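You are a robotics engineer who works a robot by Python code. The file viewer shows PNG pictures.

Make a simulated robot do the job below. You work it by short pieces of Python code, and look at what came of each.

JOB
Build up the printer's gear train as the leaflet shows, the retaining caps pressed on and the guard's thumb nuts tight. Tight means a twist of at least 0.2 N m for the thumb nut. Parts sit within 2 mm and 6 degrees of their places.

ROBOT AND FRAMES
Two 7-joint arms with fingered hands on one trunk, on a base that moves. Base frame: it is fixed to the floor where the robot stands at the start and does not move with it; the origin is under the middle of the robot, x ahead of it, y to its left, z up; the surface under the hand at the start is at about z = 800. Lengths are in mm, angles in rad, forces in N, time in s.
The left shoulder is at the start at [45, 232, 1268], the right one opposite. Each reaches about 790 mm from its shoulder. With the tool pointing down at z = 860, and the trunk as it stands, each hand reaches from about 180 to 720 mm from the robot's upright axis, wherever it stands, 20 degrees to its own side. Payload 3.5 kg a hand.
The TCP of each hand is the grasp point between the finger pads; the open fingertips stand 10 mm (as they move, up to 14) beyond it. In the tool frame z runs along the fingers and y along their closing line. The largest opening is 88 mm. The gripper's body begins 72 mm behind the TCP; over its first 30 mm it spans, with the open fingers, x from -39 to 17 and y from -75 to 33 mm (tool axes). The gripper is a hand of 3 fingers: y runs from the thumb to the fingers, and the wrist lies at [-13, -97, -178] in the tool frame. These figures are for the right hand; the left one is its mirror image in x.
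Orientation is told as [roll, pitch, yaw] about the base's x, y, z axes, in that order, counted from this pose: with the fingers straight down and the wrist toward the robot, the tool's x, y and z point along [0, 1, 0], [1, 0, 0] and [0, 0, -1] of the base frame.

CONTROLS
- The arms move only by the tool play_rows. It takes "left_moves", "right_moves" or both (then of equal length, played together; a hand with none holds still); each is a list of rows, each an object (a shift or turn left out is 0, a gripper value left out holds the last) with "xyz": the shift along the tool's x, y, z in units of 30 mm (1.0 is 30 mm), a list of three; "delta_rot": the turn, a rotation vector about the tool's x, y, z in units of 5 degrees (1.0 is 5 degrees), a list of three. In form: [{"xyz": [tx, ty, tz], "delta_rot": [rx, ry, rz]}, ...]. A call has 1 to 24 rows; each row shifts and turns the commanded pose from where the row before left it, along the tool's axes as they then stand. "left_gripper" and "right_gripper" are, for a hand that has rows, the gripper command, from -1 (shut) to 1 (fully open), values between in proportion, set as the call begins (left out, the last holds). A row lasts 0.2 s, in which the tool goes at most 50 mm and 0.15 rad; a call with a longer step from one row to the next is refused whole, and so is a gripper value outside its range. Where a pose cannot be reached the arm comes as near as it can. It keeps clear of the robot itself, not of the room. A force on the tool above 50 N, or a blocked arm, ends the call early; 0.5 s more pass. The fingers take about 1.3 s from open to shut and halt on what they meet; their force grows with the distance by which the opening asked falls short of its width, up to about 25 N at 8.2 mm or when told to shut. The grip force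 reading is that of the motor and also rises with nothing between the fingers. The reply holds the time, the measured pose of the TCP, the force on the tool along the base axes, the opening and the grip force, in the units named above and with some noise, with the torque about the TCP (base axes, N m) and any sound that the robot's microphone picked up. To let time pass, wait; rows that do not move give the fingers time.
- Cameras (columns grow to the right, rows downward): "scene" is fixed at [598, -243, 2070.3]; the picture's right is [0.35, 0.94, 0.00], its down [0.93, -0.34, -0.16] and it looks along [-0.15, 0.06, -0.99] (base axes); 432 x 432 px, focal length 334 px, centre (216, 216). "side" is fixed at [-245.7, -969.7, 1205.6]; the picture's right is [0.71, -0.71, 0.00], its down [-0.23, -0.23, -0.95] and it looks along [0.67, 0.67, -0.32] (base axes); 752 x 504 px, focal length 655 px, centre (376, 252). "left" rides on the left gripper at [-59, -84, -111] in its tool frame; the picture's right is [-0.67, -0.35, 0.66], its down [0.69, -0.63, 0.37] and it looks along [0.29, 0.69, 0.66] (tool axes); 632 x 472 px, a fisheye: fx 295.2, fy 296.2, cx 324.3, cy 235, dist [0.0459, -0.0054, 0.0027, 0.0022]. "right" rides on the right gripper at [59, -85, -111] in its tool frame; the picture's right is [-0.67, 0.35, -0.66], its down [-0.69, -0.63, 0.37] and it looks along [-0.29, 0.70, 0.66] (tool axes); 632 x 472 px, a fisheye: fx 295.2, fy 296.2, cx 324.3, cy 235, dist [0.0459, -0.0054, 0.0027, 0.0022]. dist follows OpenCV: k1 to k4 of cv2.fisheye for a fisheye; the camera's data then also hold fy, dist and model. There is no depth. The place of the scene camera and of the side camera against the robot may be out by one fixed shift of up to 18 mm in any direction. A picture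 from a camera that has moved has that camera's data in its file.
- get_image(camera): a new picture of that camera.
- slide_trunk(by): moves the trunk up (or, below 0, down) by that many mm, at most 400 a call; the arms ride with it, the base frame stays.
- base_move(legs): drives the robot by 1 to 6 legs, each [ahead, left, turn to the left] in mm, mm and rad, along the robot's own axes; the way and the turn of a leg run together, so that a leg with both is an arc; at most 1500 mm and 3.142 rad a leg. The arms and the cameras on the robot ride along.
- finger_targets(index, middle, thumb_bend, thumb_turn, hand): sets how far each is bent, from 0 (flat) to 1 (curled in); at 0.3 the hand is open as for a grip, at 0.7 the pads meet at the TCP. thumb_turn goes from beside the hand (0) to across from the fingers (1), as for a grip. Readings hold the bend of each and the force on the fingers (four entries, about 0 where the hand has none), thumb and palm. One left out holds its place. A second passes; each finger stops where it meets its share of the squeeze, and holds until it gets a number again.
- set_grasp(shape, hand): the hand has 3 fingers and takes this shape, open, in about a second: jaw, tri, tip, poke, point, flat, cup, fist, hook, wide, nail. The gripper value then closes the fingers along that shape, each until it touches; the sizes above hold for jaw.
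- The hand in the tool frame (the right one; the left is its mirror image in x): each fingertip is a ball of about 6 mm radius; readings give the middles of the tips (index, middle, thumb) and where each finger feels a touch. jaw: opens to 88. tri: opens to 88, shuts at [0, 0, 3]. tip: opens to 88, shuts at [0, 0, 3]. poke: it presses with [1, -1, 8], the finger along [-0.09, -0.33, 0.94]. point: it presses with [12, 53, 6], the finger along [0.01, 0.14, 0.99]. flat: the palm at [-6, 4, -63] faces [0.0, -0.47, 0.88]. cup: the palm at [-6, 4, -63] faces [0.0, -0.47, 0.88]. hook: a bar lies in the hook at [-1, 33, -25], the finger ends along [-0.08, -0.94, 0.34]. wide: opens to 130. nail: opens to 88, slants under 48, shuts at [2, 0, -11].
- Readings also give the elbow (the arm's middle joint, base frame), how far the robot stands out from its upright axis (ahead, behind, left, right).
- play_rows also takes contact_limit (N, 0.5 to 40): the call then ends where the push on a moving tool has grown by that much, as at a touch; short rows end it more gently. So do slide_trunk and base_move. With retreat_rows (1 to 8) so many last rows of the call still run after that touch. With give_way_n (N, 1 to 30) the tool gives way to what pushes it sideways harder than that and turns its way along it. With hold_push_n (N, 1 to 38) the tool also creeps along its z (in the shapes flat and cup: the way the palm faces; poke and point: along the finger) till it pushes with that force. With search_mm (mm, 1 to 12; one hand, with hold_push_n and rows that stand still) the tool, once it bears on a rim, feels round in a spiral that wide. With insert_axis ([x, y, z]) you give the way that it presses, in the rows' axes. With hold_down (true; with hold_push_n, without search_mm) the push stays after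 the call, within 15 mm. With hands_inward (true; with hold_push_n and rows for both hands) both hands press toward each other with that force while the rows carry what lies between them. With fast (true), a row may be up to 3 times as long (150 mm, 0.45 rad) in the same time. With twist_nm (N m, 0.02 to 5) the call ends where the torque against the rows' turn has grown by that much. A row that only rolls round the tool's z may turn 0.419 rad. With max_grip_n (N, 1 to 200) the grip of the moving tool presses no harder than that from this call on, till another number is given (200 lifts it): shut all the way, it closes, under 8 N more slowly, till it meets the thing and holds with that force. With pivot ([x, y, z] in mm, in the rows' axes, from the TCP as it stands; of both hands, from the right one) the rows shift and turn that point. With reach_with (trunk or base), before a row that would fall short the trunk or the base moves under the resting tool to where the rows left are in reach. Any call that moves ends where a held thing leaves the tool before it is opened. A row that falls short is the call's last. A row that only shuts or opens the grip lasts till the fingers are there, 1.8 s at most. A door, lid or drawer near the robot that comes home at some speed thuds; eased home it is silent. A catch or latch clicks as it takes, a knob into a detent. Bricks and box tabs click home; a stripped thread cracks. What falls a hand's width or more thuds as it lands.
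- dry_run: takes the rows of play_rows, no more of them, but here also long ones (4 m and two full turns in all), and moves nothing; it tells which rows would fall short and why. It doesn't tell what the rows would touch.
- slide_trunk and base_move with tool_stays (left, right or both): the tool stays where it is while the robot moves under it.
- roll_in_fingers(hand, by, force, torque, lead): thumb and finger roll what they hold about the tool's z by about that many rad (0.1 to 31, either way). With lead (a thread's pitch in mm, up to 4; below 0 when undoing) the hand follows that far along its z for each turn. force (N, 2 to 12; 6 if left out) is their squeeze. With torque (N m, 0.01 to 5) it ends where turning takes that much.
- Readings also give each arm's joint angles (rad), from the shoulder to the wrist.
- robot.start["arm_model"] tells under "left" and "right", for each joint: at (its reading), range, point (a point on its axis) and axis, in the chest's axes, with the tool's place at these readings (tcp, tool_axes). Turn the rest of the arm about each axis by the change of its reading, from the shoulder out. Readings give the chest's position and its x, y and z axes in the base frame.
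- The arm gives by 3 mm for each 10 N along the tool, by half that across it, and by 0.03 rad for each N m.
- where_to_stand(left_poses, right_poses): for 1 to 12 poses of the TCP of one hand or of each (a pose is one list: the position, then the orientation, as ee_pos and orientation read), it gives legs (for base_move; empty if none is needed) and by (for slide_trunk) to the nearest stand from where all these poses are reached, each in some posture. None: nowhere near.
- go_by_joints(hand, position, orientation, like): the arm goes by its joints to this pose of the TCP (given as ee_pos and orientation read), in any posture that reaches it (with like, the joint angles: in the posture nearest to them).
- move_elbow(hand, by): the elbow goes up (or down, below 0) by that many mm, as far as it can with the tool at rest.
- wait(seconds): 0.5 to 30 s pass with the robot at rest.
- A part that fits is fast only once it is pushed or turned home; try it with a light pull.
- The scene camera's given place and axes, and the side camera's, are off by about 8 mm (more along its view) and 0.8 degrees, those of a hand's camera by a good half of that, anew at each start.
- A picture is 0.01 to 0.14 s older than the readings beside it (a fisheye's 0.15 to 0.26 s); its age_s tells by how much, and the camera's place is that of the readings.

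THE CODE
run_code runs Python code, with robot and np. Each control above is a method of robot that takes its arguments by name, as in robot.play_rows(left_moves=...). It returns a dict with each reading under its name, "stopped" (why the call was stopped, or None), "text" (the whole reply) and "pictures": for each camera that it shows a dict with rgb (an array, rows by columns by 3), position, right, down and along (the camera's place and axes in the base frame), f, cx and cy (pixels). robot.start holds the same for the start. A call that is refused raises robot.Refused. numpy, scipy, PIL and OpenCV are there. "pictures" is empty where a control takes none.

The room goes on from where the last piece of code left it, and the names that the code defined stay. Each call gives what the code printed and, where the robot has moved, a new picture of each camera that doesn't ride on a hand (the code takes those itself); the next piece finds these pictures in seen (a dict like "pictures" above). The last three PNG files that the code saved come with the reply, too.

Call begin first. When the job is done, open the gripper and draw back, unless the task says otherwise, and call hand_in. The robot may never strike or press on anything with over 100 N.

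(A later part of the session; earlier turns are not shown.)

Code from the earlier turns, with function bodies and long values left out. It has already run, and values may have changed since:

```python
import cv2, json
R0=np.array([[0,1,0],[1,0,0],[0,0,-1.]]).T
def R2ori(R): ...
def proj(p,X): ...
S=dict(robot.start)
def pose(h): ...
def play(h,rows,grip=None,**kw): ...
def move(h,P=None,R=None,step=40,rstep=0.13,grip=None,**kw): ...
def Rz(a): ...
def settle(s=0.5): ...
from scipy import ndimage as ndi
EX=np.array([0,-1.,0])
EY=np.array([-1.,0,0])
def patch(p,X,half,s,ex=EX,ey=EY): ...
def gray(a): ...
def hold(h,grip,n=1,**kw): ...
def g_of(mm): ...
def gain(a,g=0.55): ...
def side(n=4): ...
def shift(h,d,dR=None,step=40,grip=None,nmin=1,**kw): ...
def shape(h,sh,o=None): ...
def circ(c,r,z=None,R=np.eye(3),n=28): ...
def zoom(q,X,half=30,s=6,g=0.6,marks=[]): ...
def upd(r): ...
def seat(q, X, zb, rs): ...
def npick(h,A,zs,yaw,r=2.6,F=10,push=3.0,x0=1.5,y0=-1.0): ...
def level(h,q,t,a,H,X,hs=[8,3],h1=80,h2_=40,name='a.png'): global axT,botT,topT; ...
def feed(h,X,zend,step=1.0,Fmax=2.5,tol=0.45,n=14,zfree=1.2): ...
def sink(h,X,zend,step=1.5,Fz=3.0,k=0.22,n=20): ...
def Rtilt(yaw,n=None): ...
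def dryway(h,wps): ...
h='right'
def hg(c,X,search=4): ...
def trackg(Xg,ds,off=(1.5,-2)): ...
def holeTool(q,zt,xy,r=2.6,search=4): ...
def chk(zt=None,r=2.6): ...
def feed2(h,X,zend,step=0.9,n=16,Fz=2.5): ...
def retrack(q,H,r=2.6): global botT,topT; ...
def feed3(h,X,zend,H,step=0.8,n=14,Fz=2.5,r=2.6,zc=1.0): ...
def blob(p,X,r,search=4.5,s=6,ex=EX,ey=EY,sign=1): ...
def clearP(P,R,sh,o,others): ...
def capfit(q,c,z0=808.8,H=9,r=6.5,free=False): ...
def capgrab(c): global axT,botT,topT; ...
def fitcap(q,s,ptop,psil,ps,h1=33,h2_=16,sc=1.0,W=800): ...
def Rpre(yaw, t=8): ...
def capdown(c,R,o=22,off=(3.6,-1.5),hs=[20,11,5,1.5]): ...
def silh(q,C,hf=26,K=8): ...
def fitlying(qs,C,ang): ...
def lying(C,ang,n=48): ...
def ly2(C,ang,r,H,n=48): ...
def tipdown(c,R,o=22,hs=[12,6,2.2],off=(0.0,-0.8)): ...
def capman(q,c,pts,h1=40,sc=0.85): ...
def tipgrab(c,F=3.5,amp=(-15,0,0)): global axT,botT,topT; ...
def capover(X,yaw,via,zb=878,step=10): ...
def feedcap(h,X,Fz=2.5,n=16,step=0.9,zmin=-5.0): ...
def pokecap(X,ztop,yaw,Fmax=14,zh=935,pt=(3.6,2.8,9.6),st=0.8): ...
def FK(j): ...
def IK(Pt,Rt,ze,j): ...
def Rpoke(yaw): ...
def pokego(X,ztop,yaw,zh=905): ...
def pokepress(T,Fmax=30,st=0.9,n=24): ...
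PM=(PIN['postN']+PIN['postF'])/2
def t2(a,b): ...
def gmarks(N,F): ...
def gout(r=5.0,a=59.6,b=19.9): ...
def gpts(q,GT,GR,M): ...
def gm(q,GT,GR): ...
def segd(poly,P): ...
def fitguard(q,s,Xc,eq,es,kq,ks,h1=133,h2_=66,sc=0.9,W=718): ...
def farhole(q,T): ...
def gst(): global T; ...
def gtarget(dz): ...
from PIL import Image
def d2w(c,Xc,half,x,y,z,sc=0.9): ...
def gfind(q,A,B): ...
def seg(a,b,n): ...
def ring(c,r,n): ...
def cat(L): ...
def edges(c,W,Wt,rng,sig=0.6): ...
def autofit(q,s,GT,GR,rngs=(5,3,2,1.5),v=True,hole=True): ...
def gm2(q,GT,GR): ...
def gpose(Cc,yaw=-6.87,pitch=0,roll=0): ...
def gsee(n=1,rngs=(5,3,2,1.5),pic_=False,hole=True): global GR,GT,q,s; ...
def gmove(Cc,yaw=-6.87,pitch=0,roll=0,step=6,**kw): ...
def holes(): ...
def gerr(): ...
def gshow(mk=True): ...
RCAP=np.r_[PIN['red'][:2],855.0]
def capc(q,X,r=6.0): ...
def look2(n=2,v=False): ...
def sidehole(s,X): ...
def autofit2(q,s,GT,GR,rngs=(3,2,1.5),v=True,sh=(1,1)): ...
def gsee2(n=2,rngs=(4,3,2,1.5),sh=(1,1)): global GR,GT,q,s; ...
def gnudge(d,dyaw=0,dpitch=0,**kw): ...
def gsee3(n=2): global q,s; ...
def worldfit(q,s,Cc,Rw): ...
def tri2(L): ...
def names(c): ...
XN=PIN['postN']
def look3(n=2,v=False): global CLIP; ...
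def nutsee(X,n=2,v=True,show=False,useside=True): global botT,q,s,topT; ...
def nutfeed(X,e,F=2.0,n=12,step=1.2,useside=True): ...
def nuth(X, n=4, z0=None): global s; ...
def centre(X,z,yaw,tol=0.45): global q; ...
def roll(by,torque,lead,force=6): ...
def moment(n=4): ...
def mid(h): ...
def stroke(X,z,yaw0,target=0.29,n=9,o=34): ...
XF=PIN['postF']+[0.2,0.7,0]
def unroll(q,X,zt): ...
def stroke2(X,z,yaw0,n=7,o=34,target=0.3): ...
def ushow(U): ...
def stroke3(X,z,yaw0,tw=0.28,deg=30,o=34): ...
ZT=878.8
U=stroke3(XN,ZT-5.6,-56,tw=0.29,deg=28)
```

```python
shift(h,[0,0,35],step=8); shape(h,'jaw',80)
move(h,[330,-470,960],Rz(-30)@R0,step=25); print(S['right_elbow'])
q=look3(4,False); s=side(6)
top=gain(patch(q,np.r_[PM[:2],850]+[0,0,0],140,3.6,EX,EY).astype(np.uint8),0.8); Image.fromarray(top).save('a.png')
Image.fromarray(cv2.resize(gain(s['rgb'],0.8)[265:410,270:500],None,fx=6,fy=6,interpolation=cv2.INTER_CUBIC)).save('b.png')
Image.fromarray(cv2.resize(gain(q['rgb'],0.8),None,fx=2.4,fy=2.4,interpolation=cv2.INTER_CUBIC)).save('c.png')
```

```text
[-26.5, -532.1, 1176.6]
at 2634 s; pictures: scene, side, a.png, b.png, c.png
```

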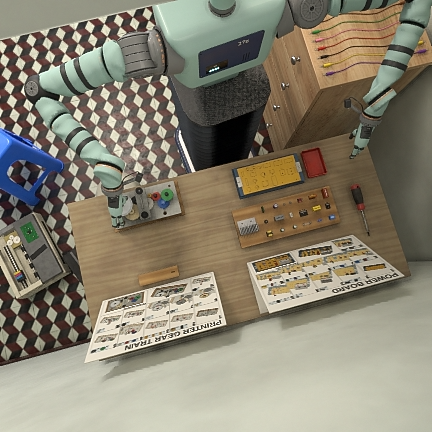

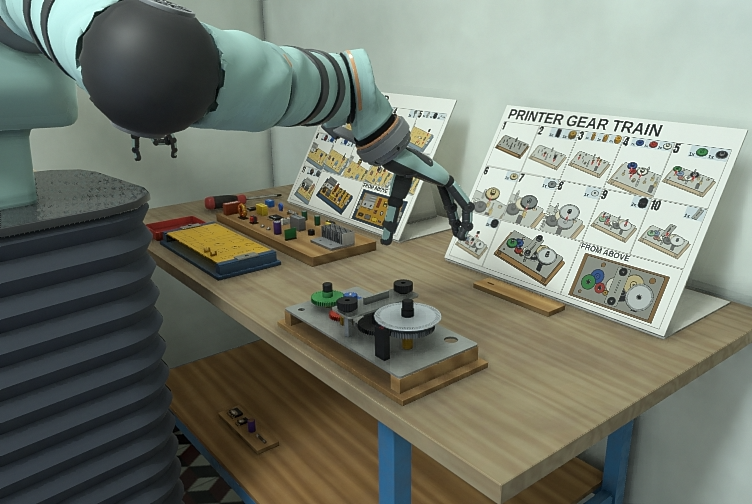

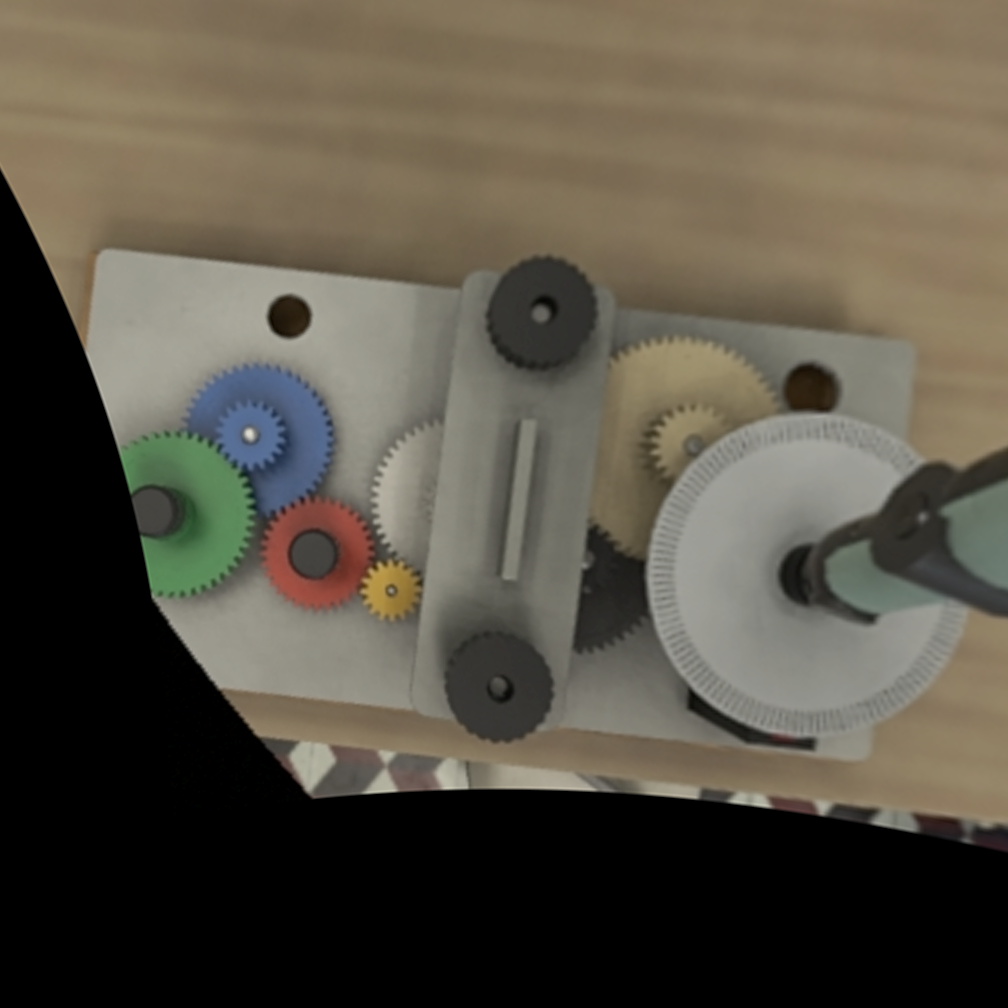

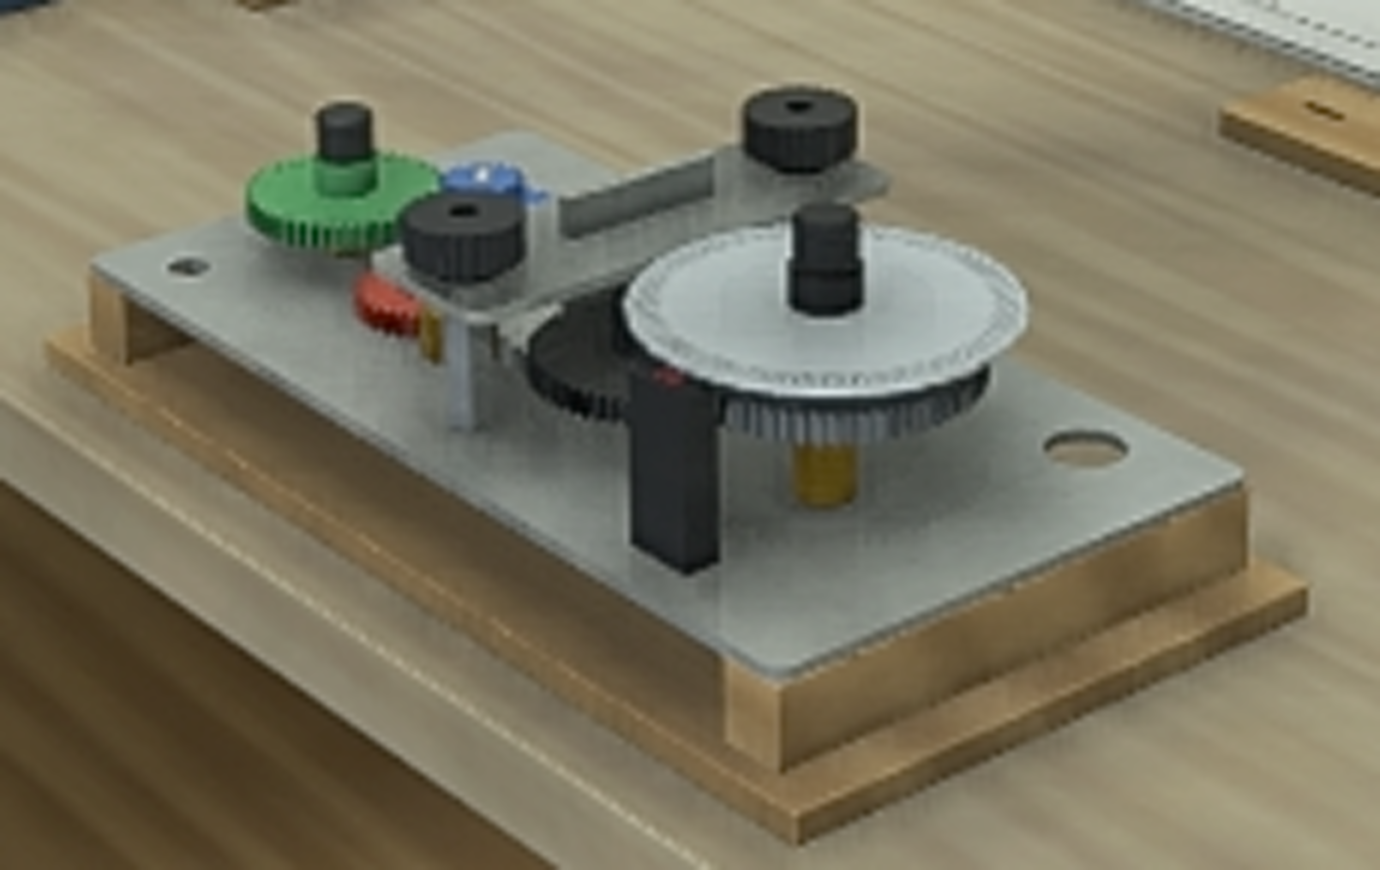

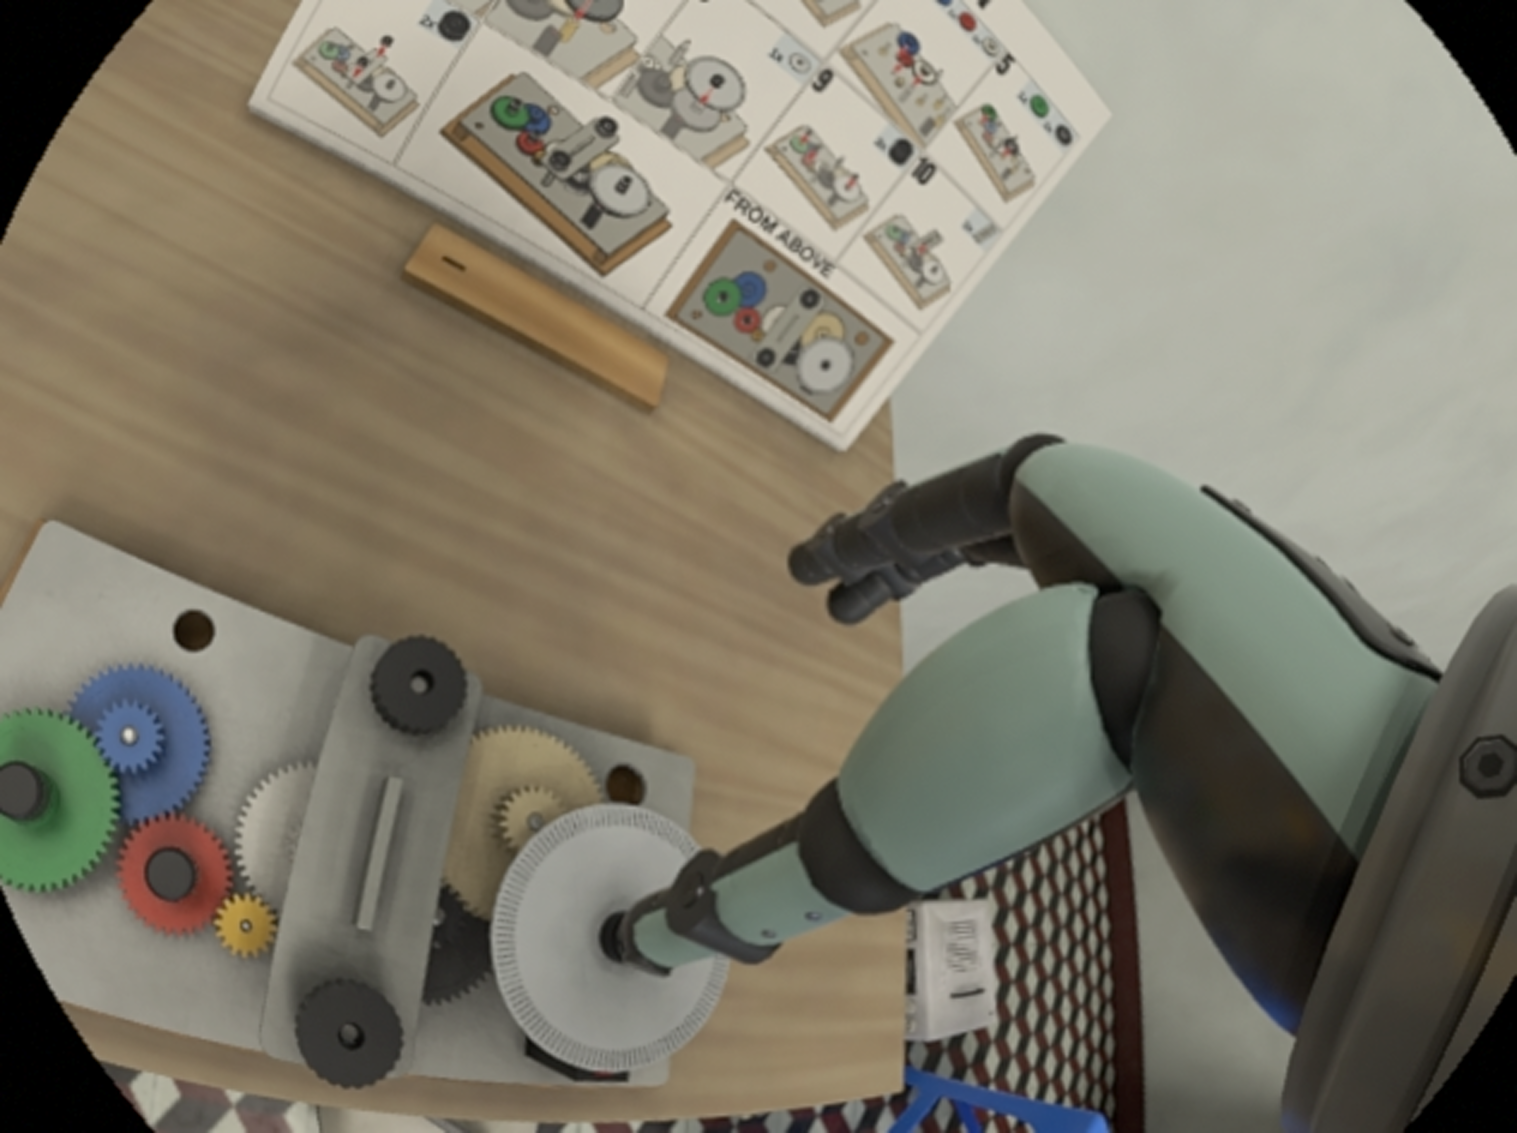

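```python
hold(h,1.0,3,max_grip_n=200)
move(h,[330,-590,1020],Rz(-25)@R0,step=30); print(S['right_ee_pos'],S['right_elbow'])
hold('left',1.0,3); settle(2.0); print(S['left_opening'],S['right_opening'],S['left_mean force'],S['right_mean force'])
st=robot.start['pictures']; sc_=robot.get_image(camera='scene'); sd_=robot.get_image(camera='side')
def rgb(r,k): return r['pictures'][k]['rgb'] if 'pictures' in r else r['rgb']
Image.fromarray(cv2.resize(np.hstack([st['scene']['rgb'],rgb(sc_,'scene')]),None,fx=2.2,fy=2.2,interpolation=cv2.INTER_CUBIC)).save('a.png')
Image.fromarray(cv2.resize(np.vstack([st['side']['rgb'],rgb(sd_,'side')]),None,fx=1.7,fy=1.7,interpolation=cv2.INTER_CUBIC)).save('b.png')
s=side(6)
mk=[np.array([[300.36,-319.17,864],RCAP,[283.83,-485.66,892],[244.5,-480.6,868]]),circ([283.83,-485.66,873.5],41,n=24),np.r_[XN[:2],878.8],np.r_[XF[:2],878.6]]
Image.fromarray(zoom(s,np.r_[PM[:2],855]+[0,-10,0],80,9,0.8,marks=mk)).save('c.png')
```

```text
[327.4, -590.6, 1019.9] [-51.5, -532.3, 1216.6]
77.7 85.6 [-0.16, 0.08, 0.05] [0.01, 0.3, 0.07]
at 2647 s; pictures: scene, side, a.png, b.png, c.png
```

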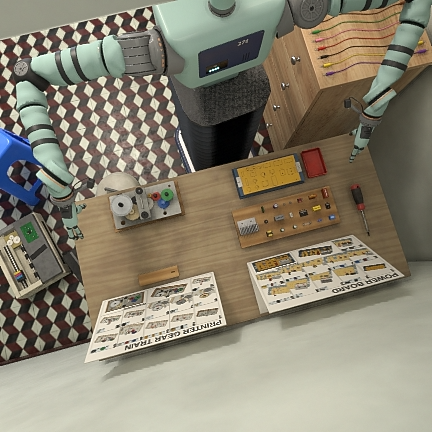

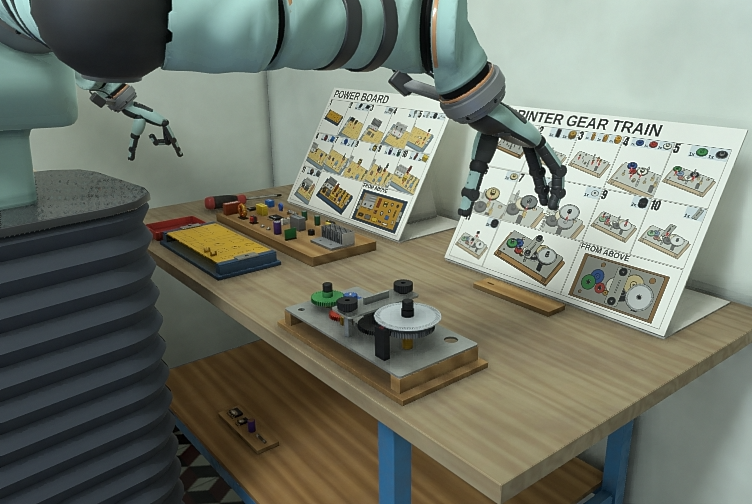

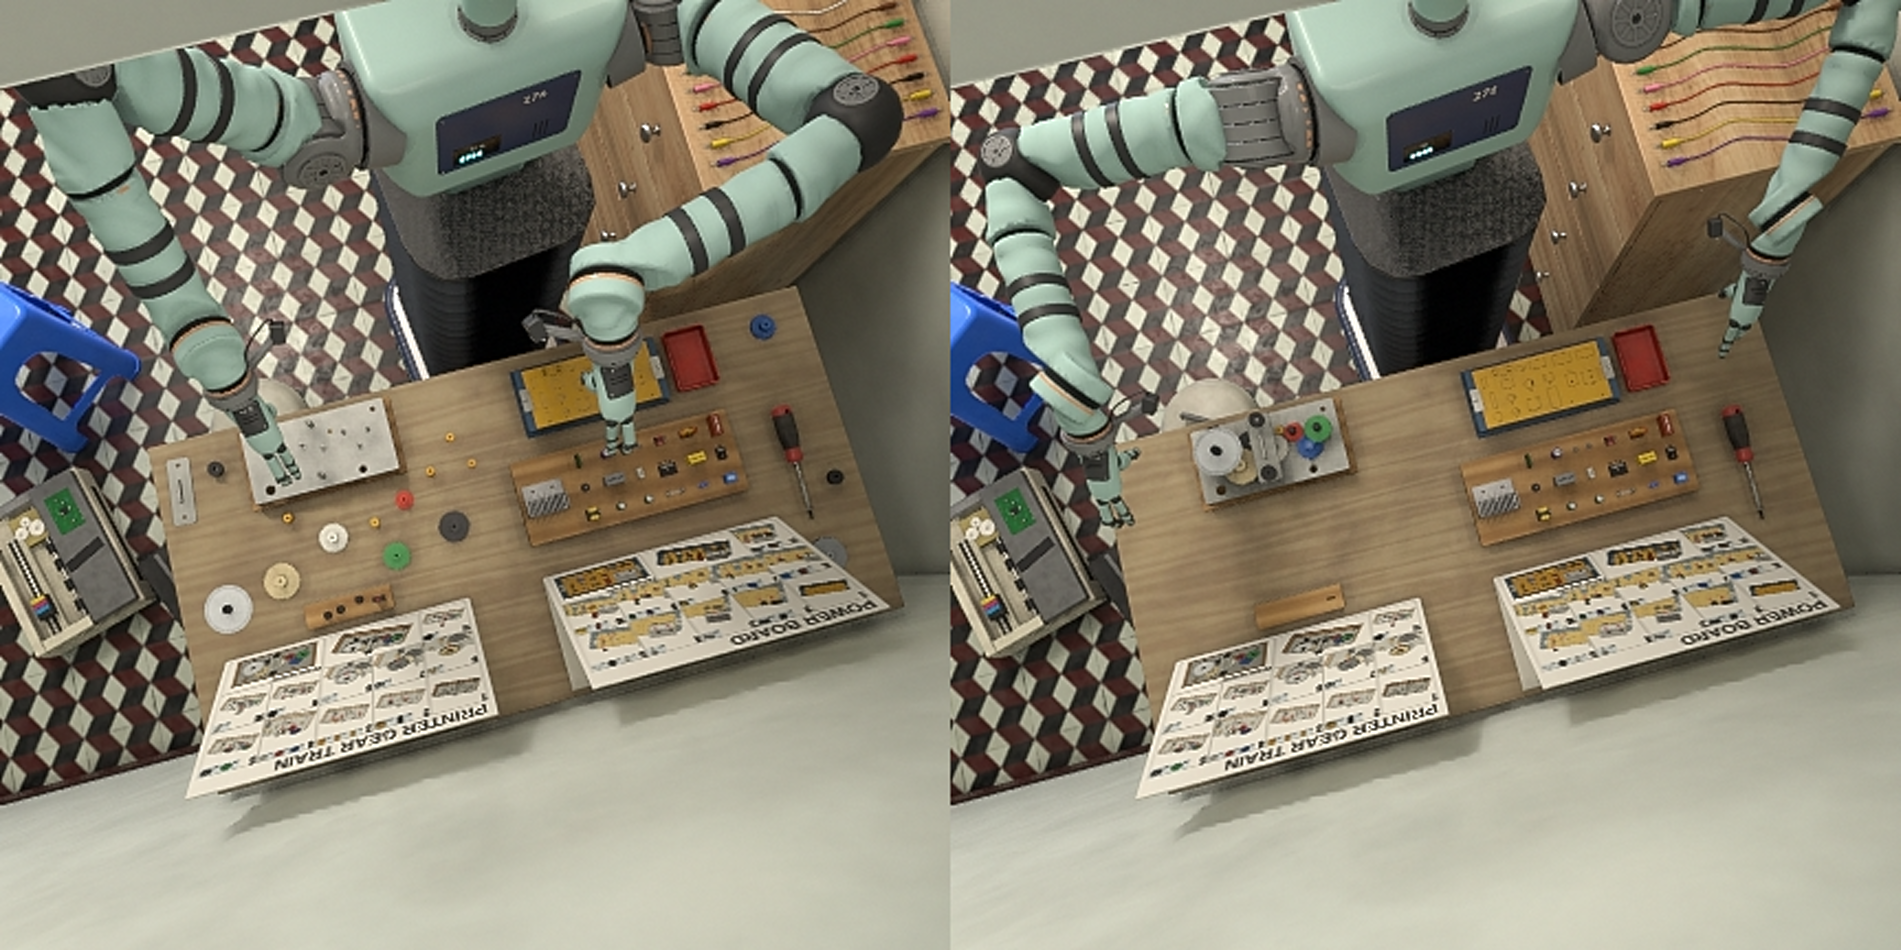

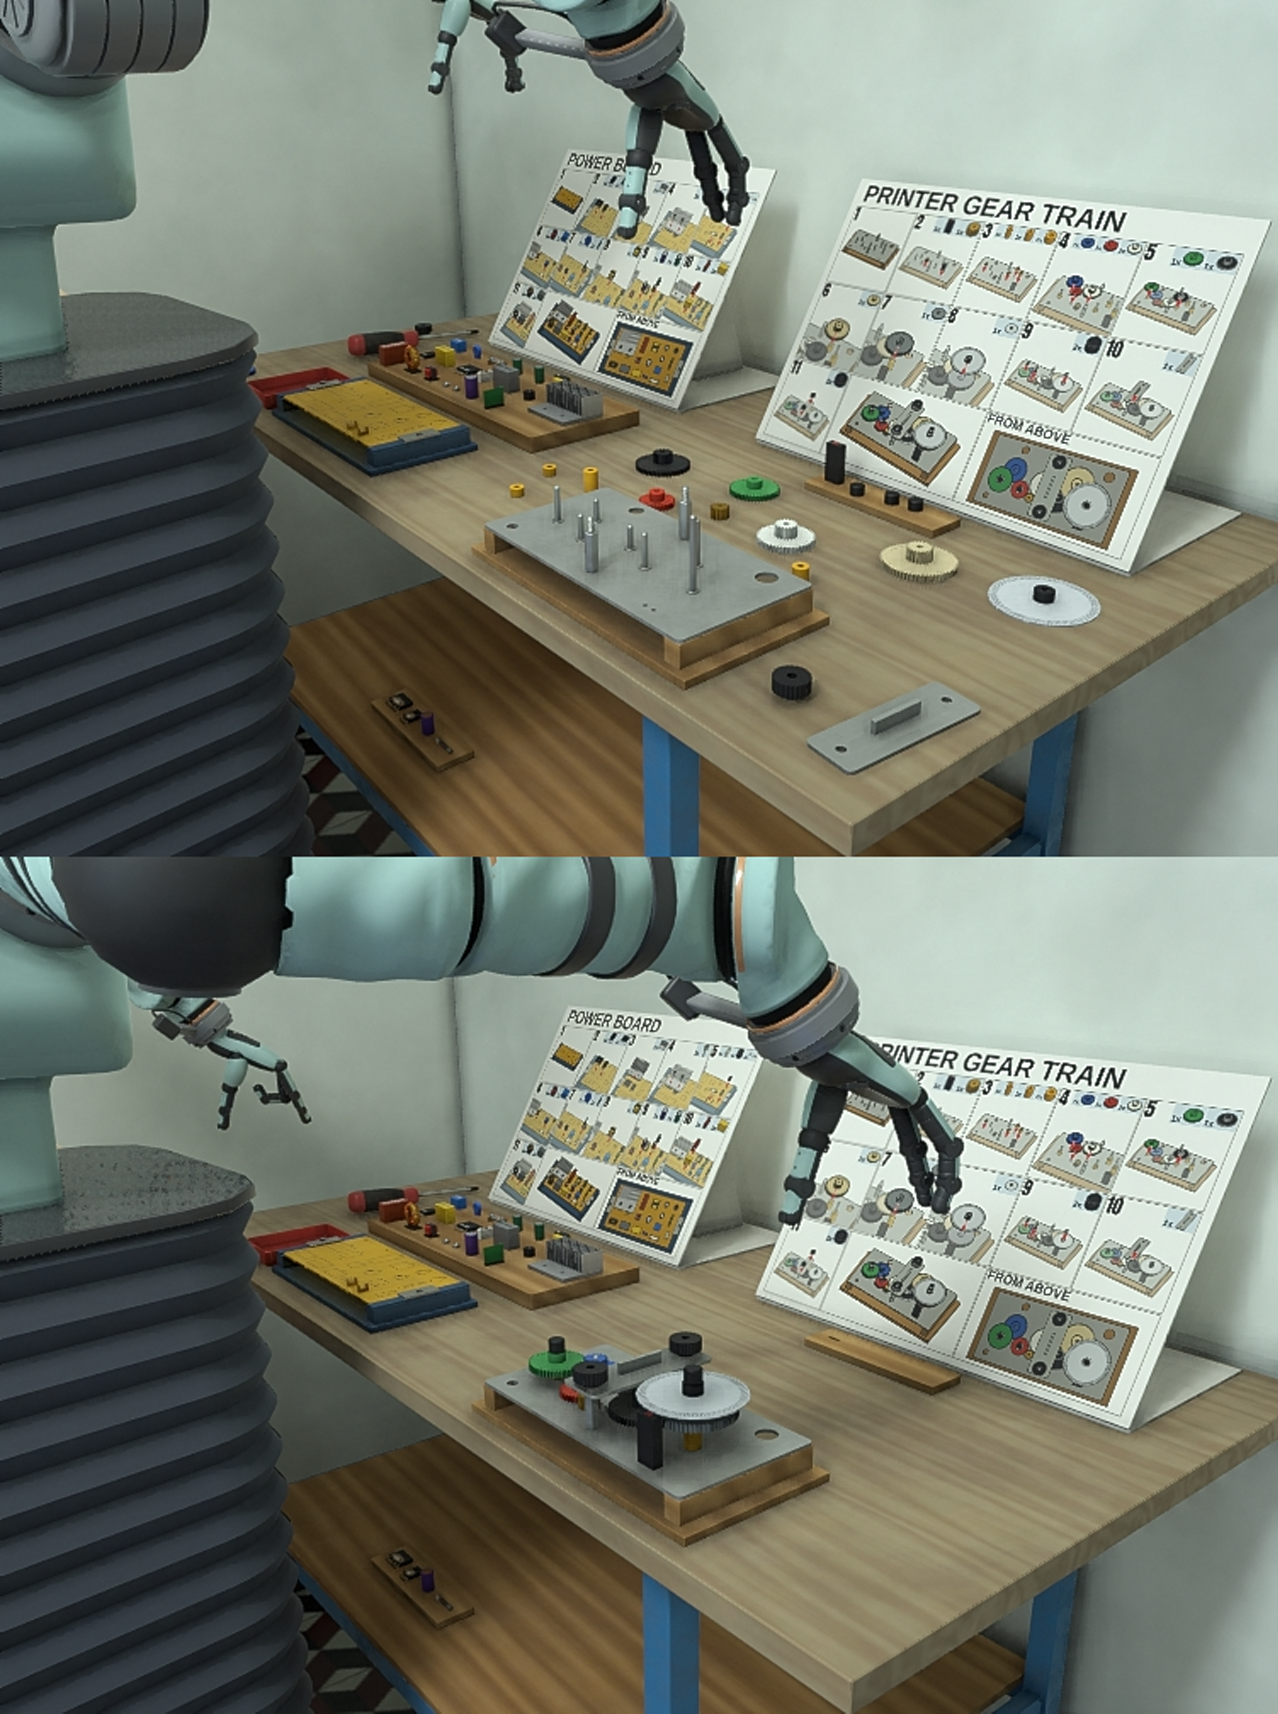

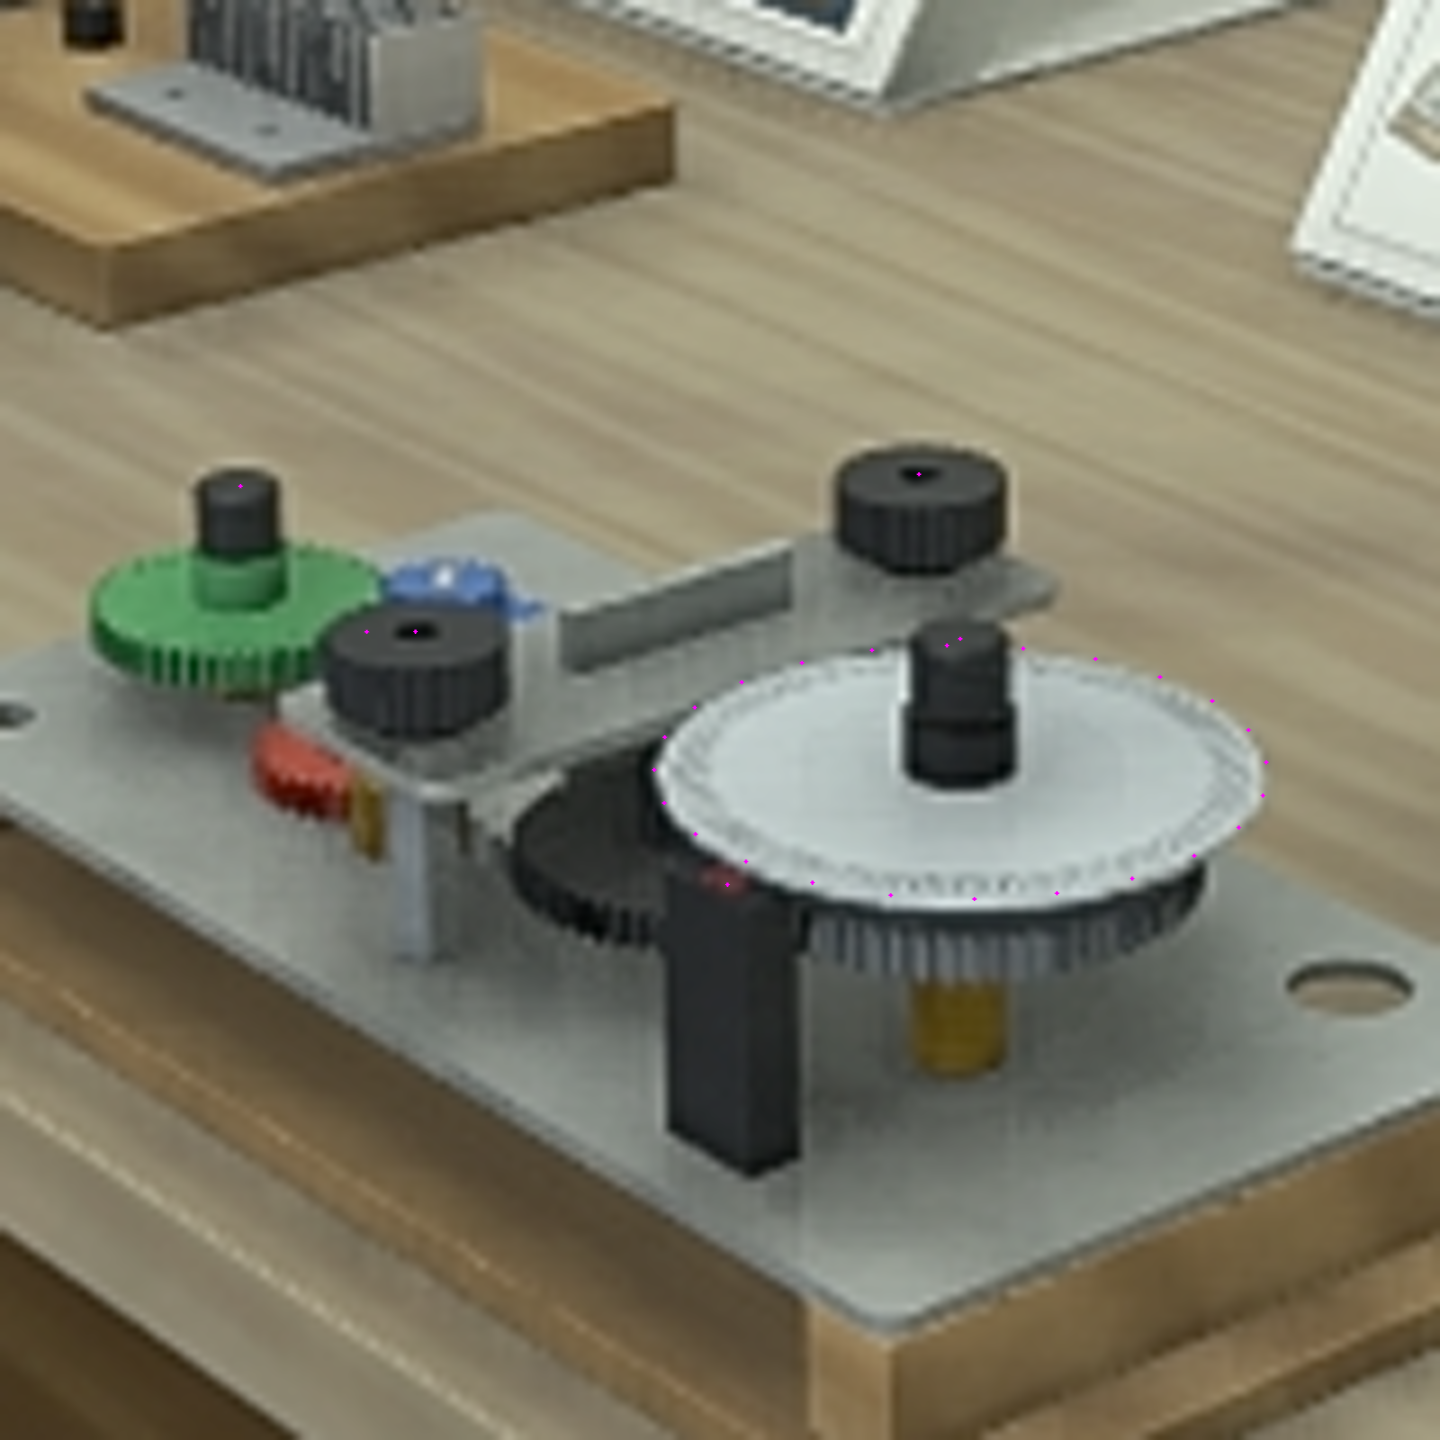

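Request:
hand_in()

```text
Handed in.
```

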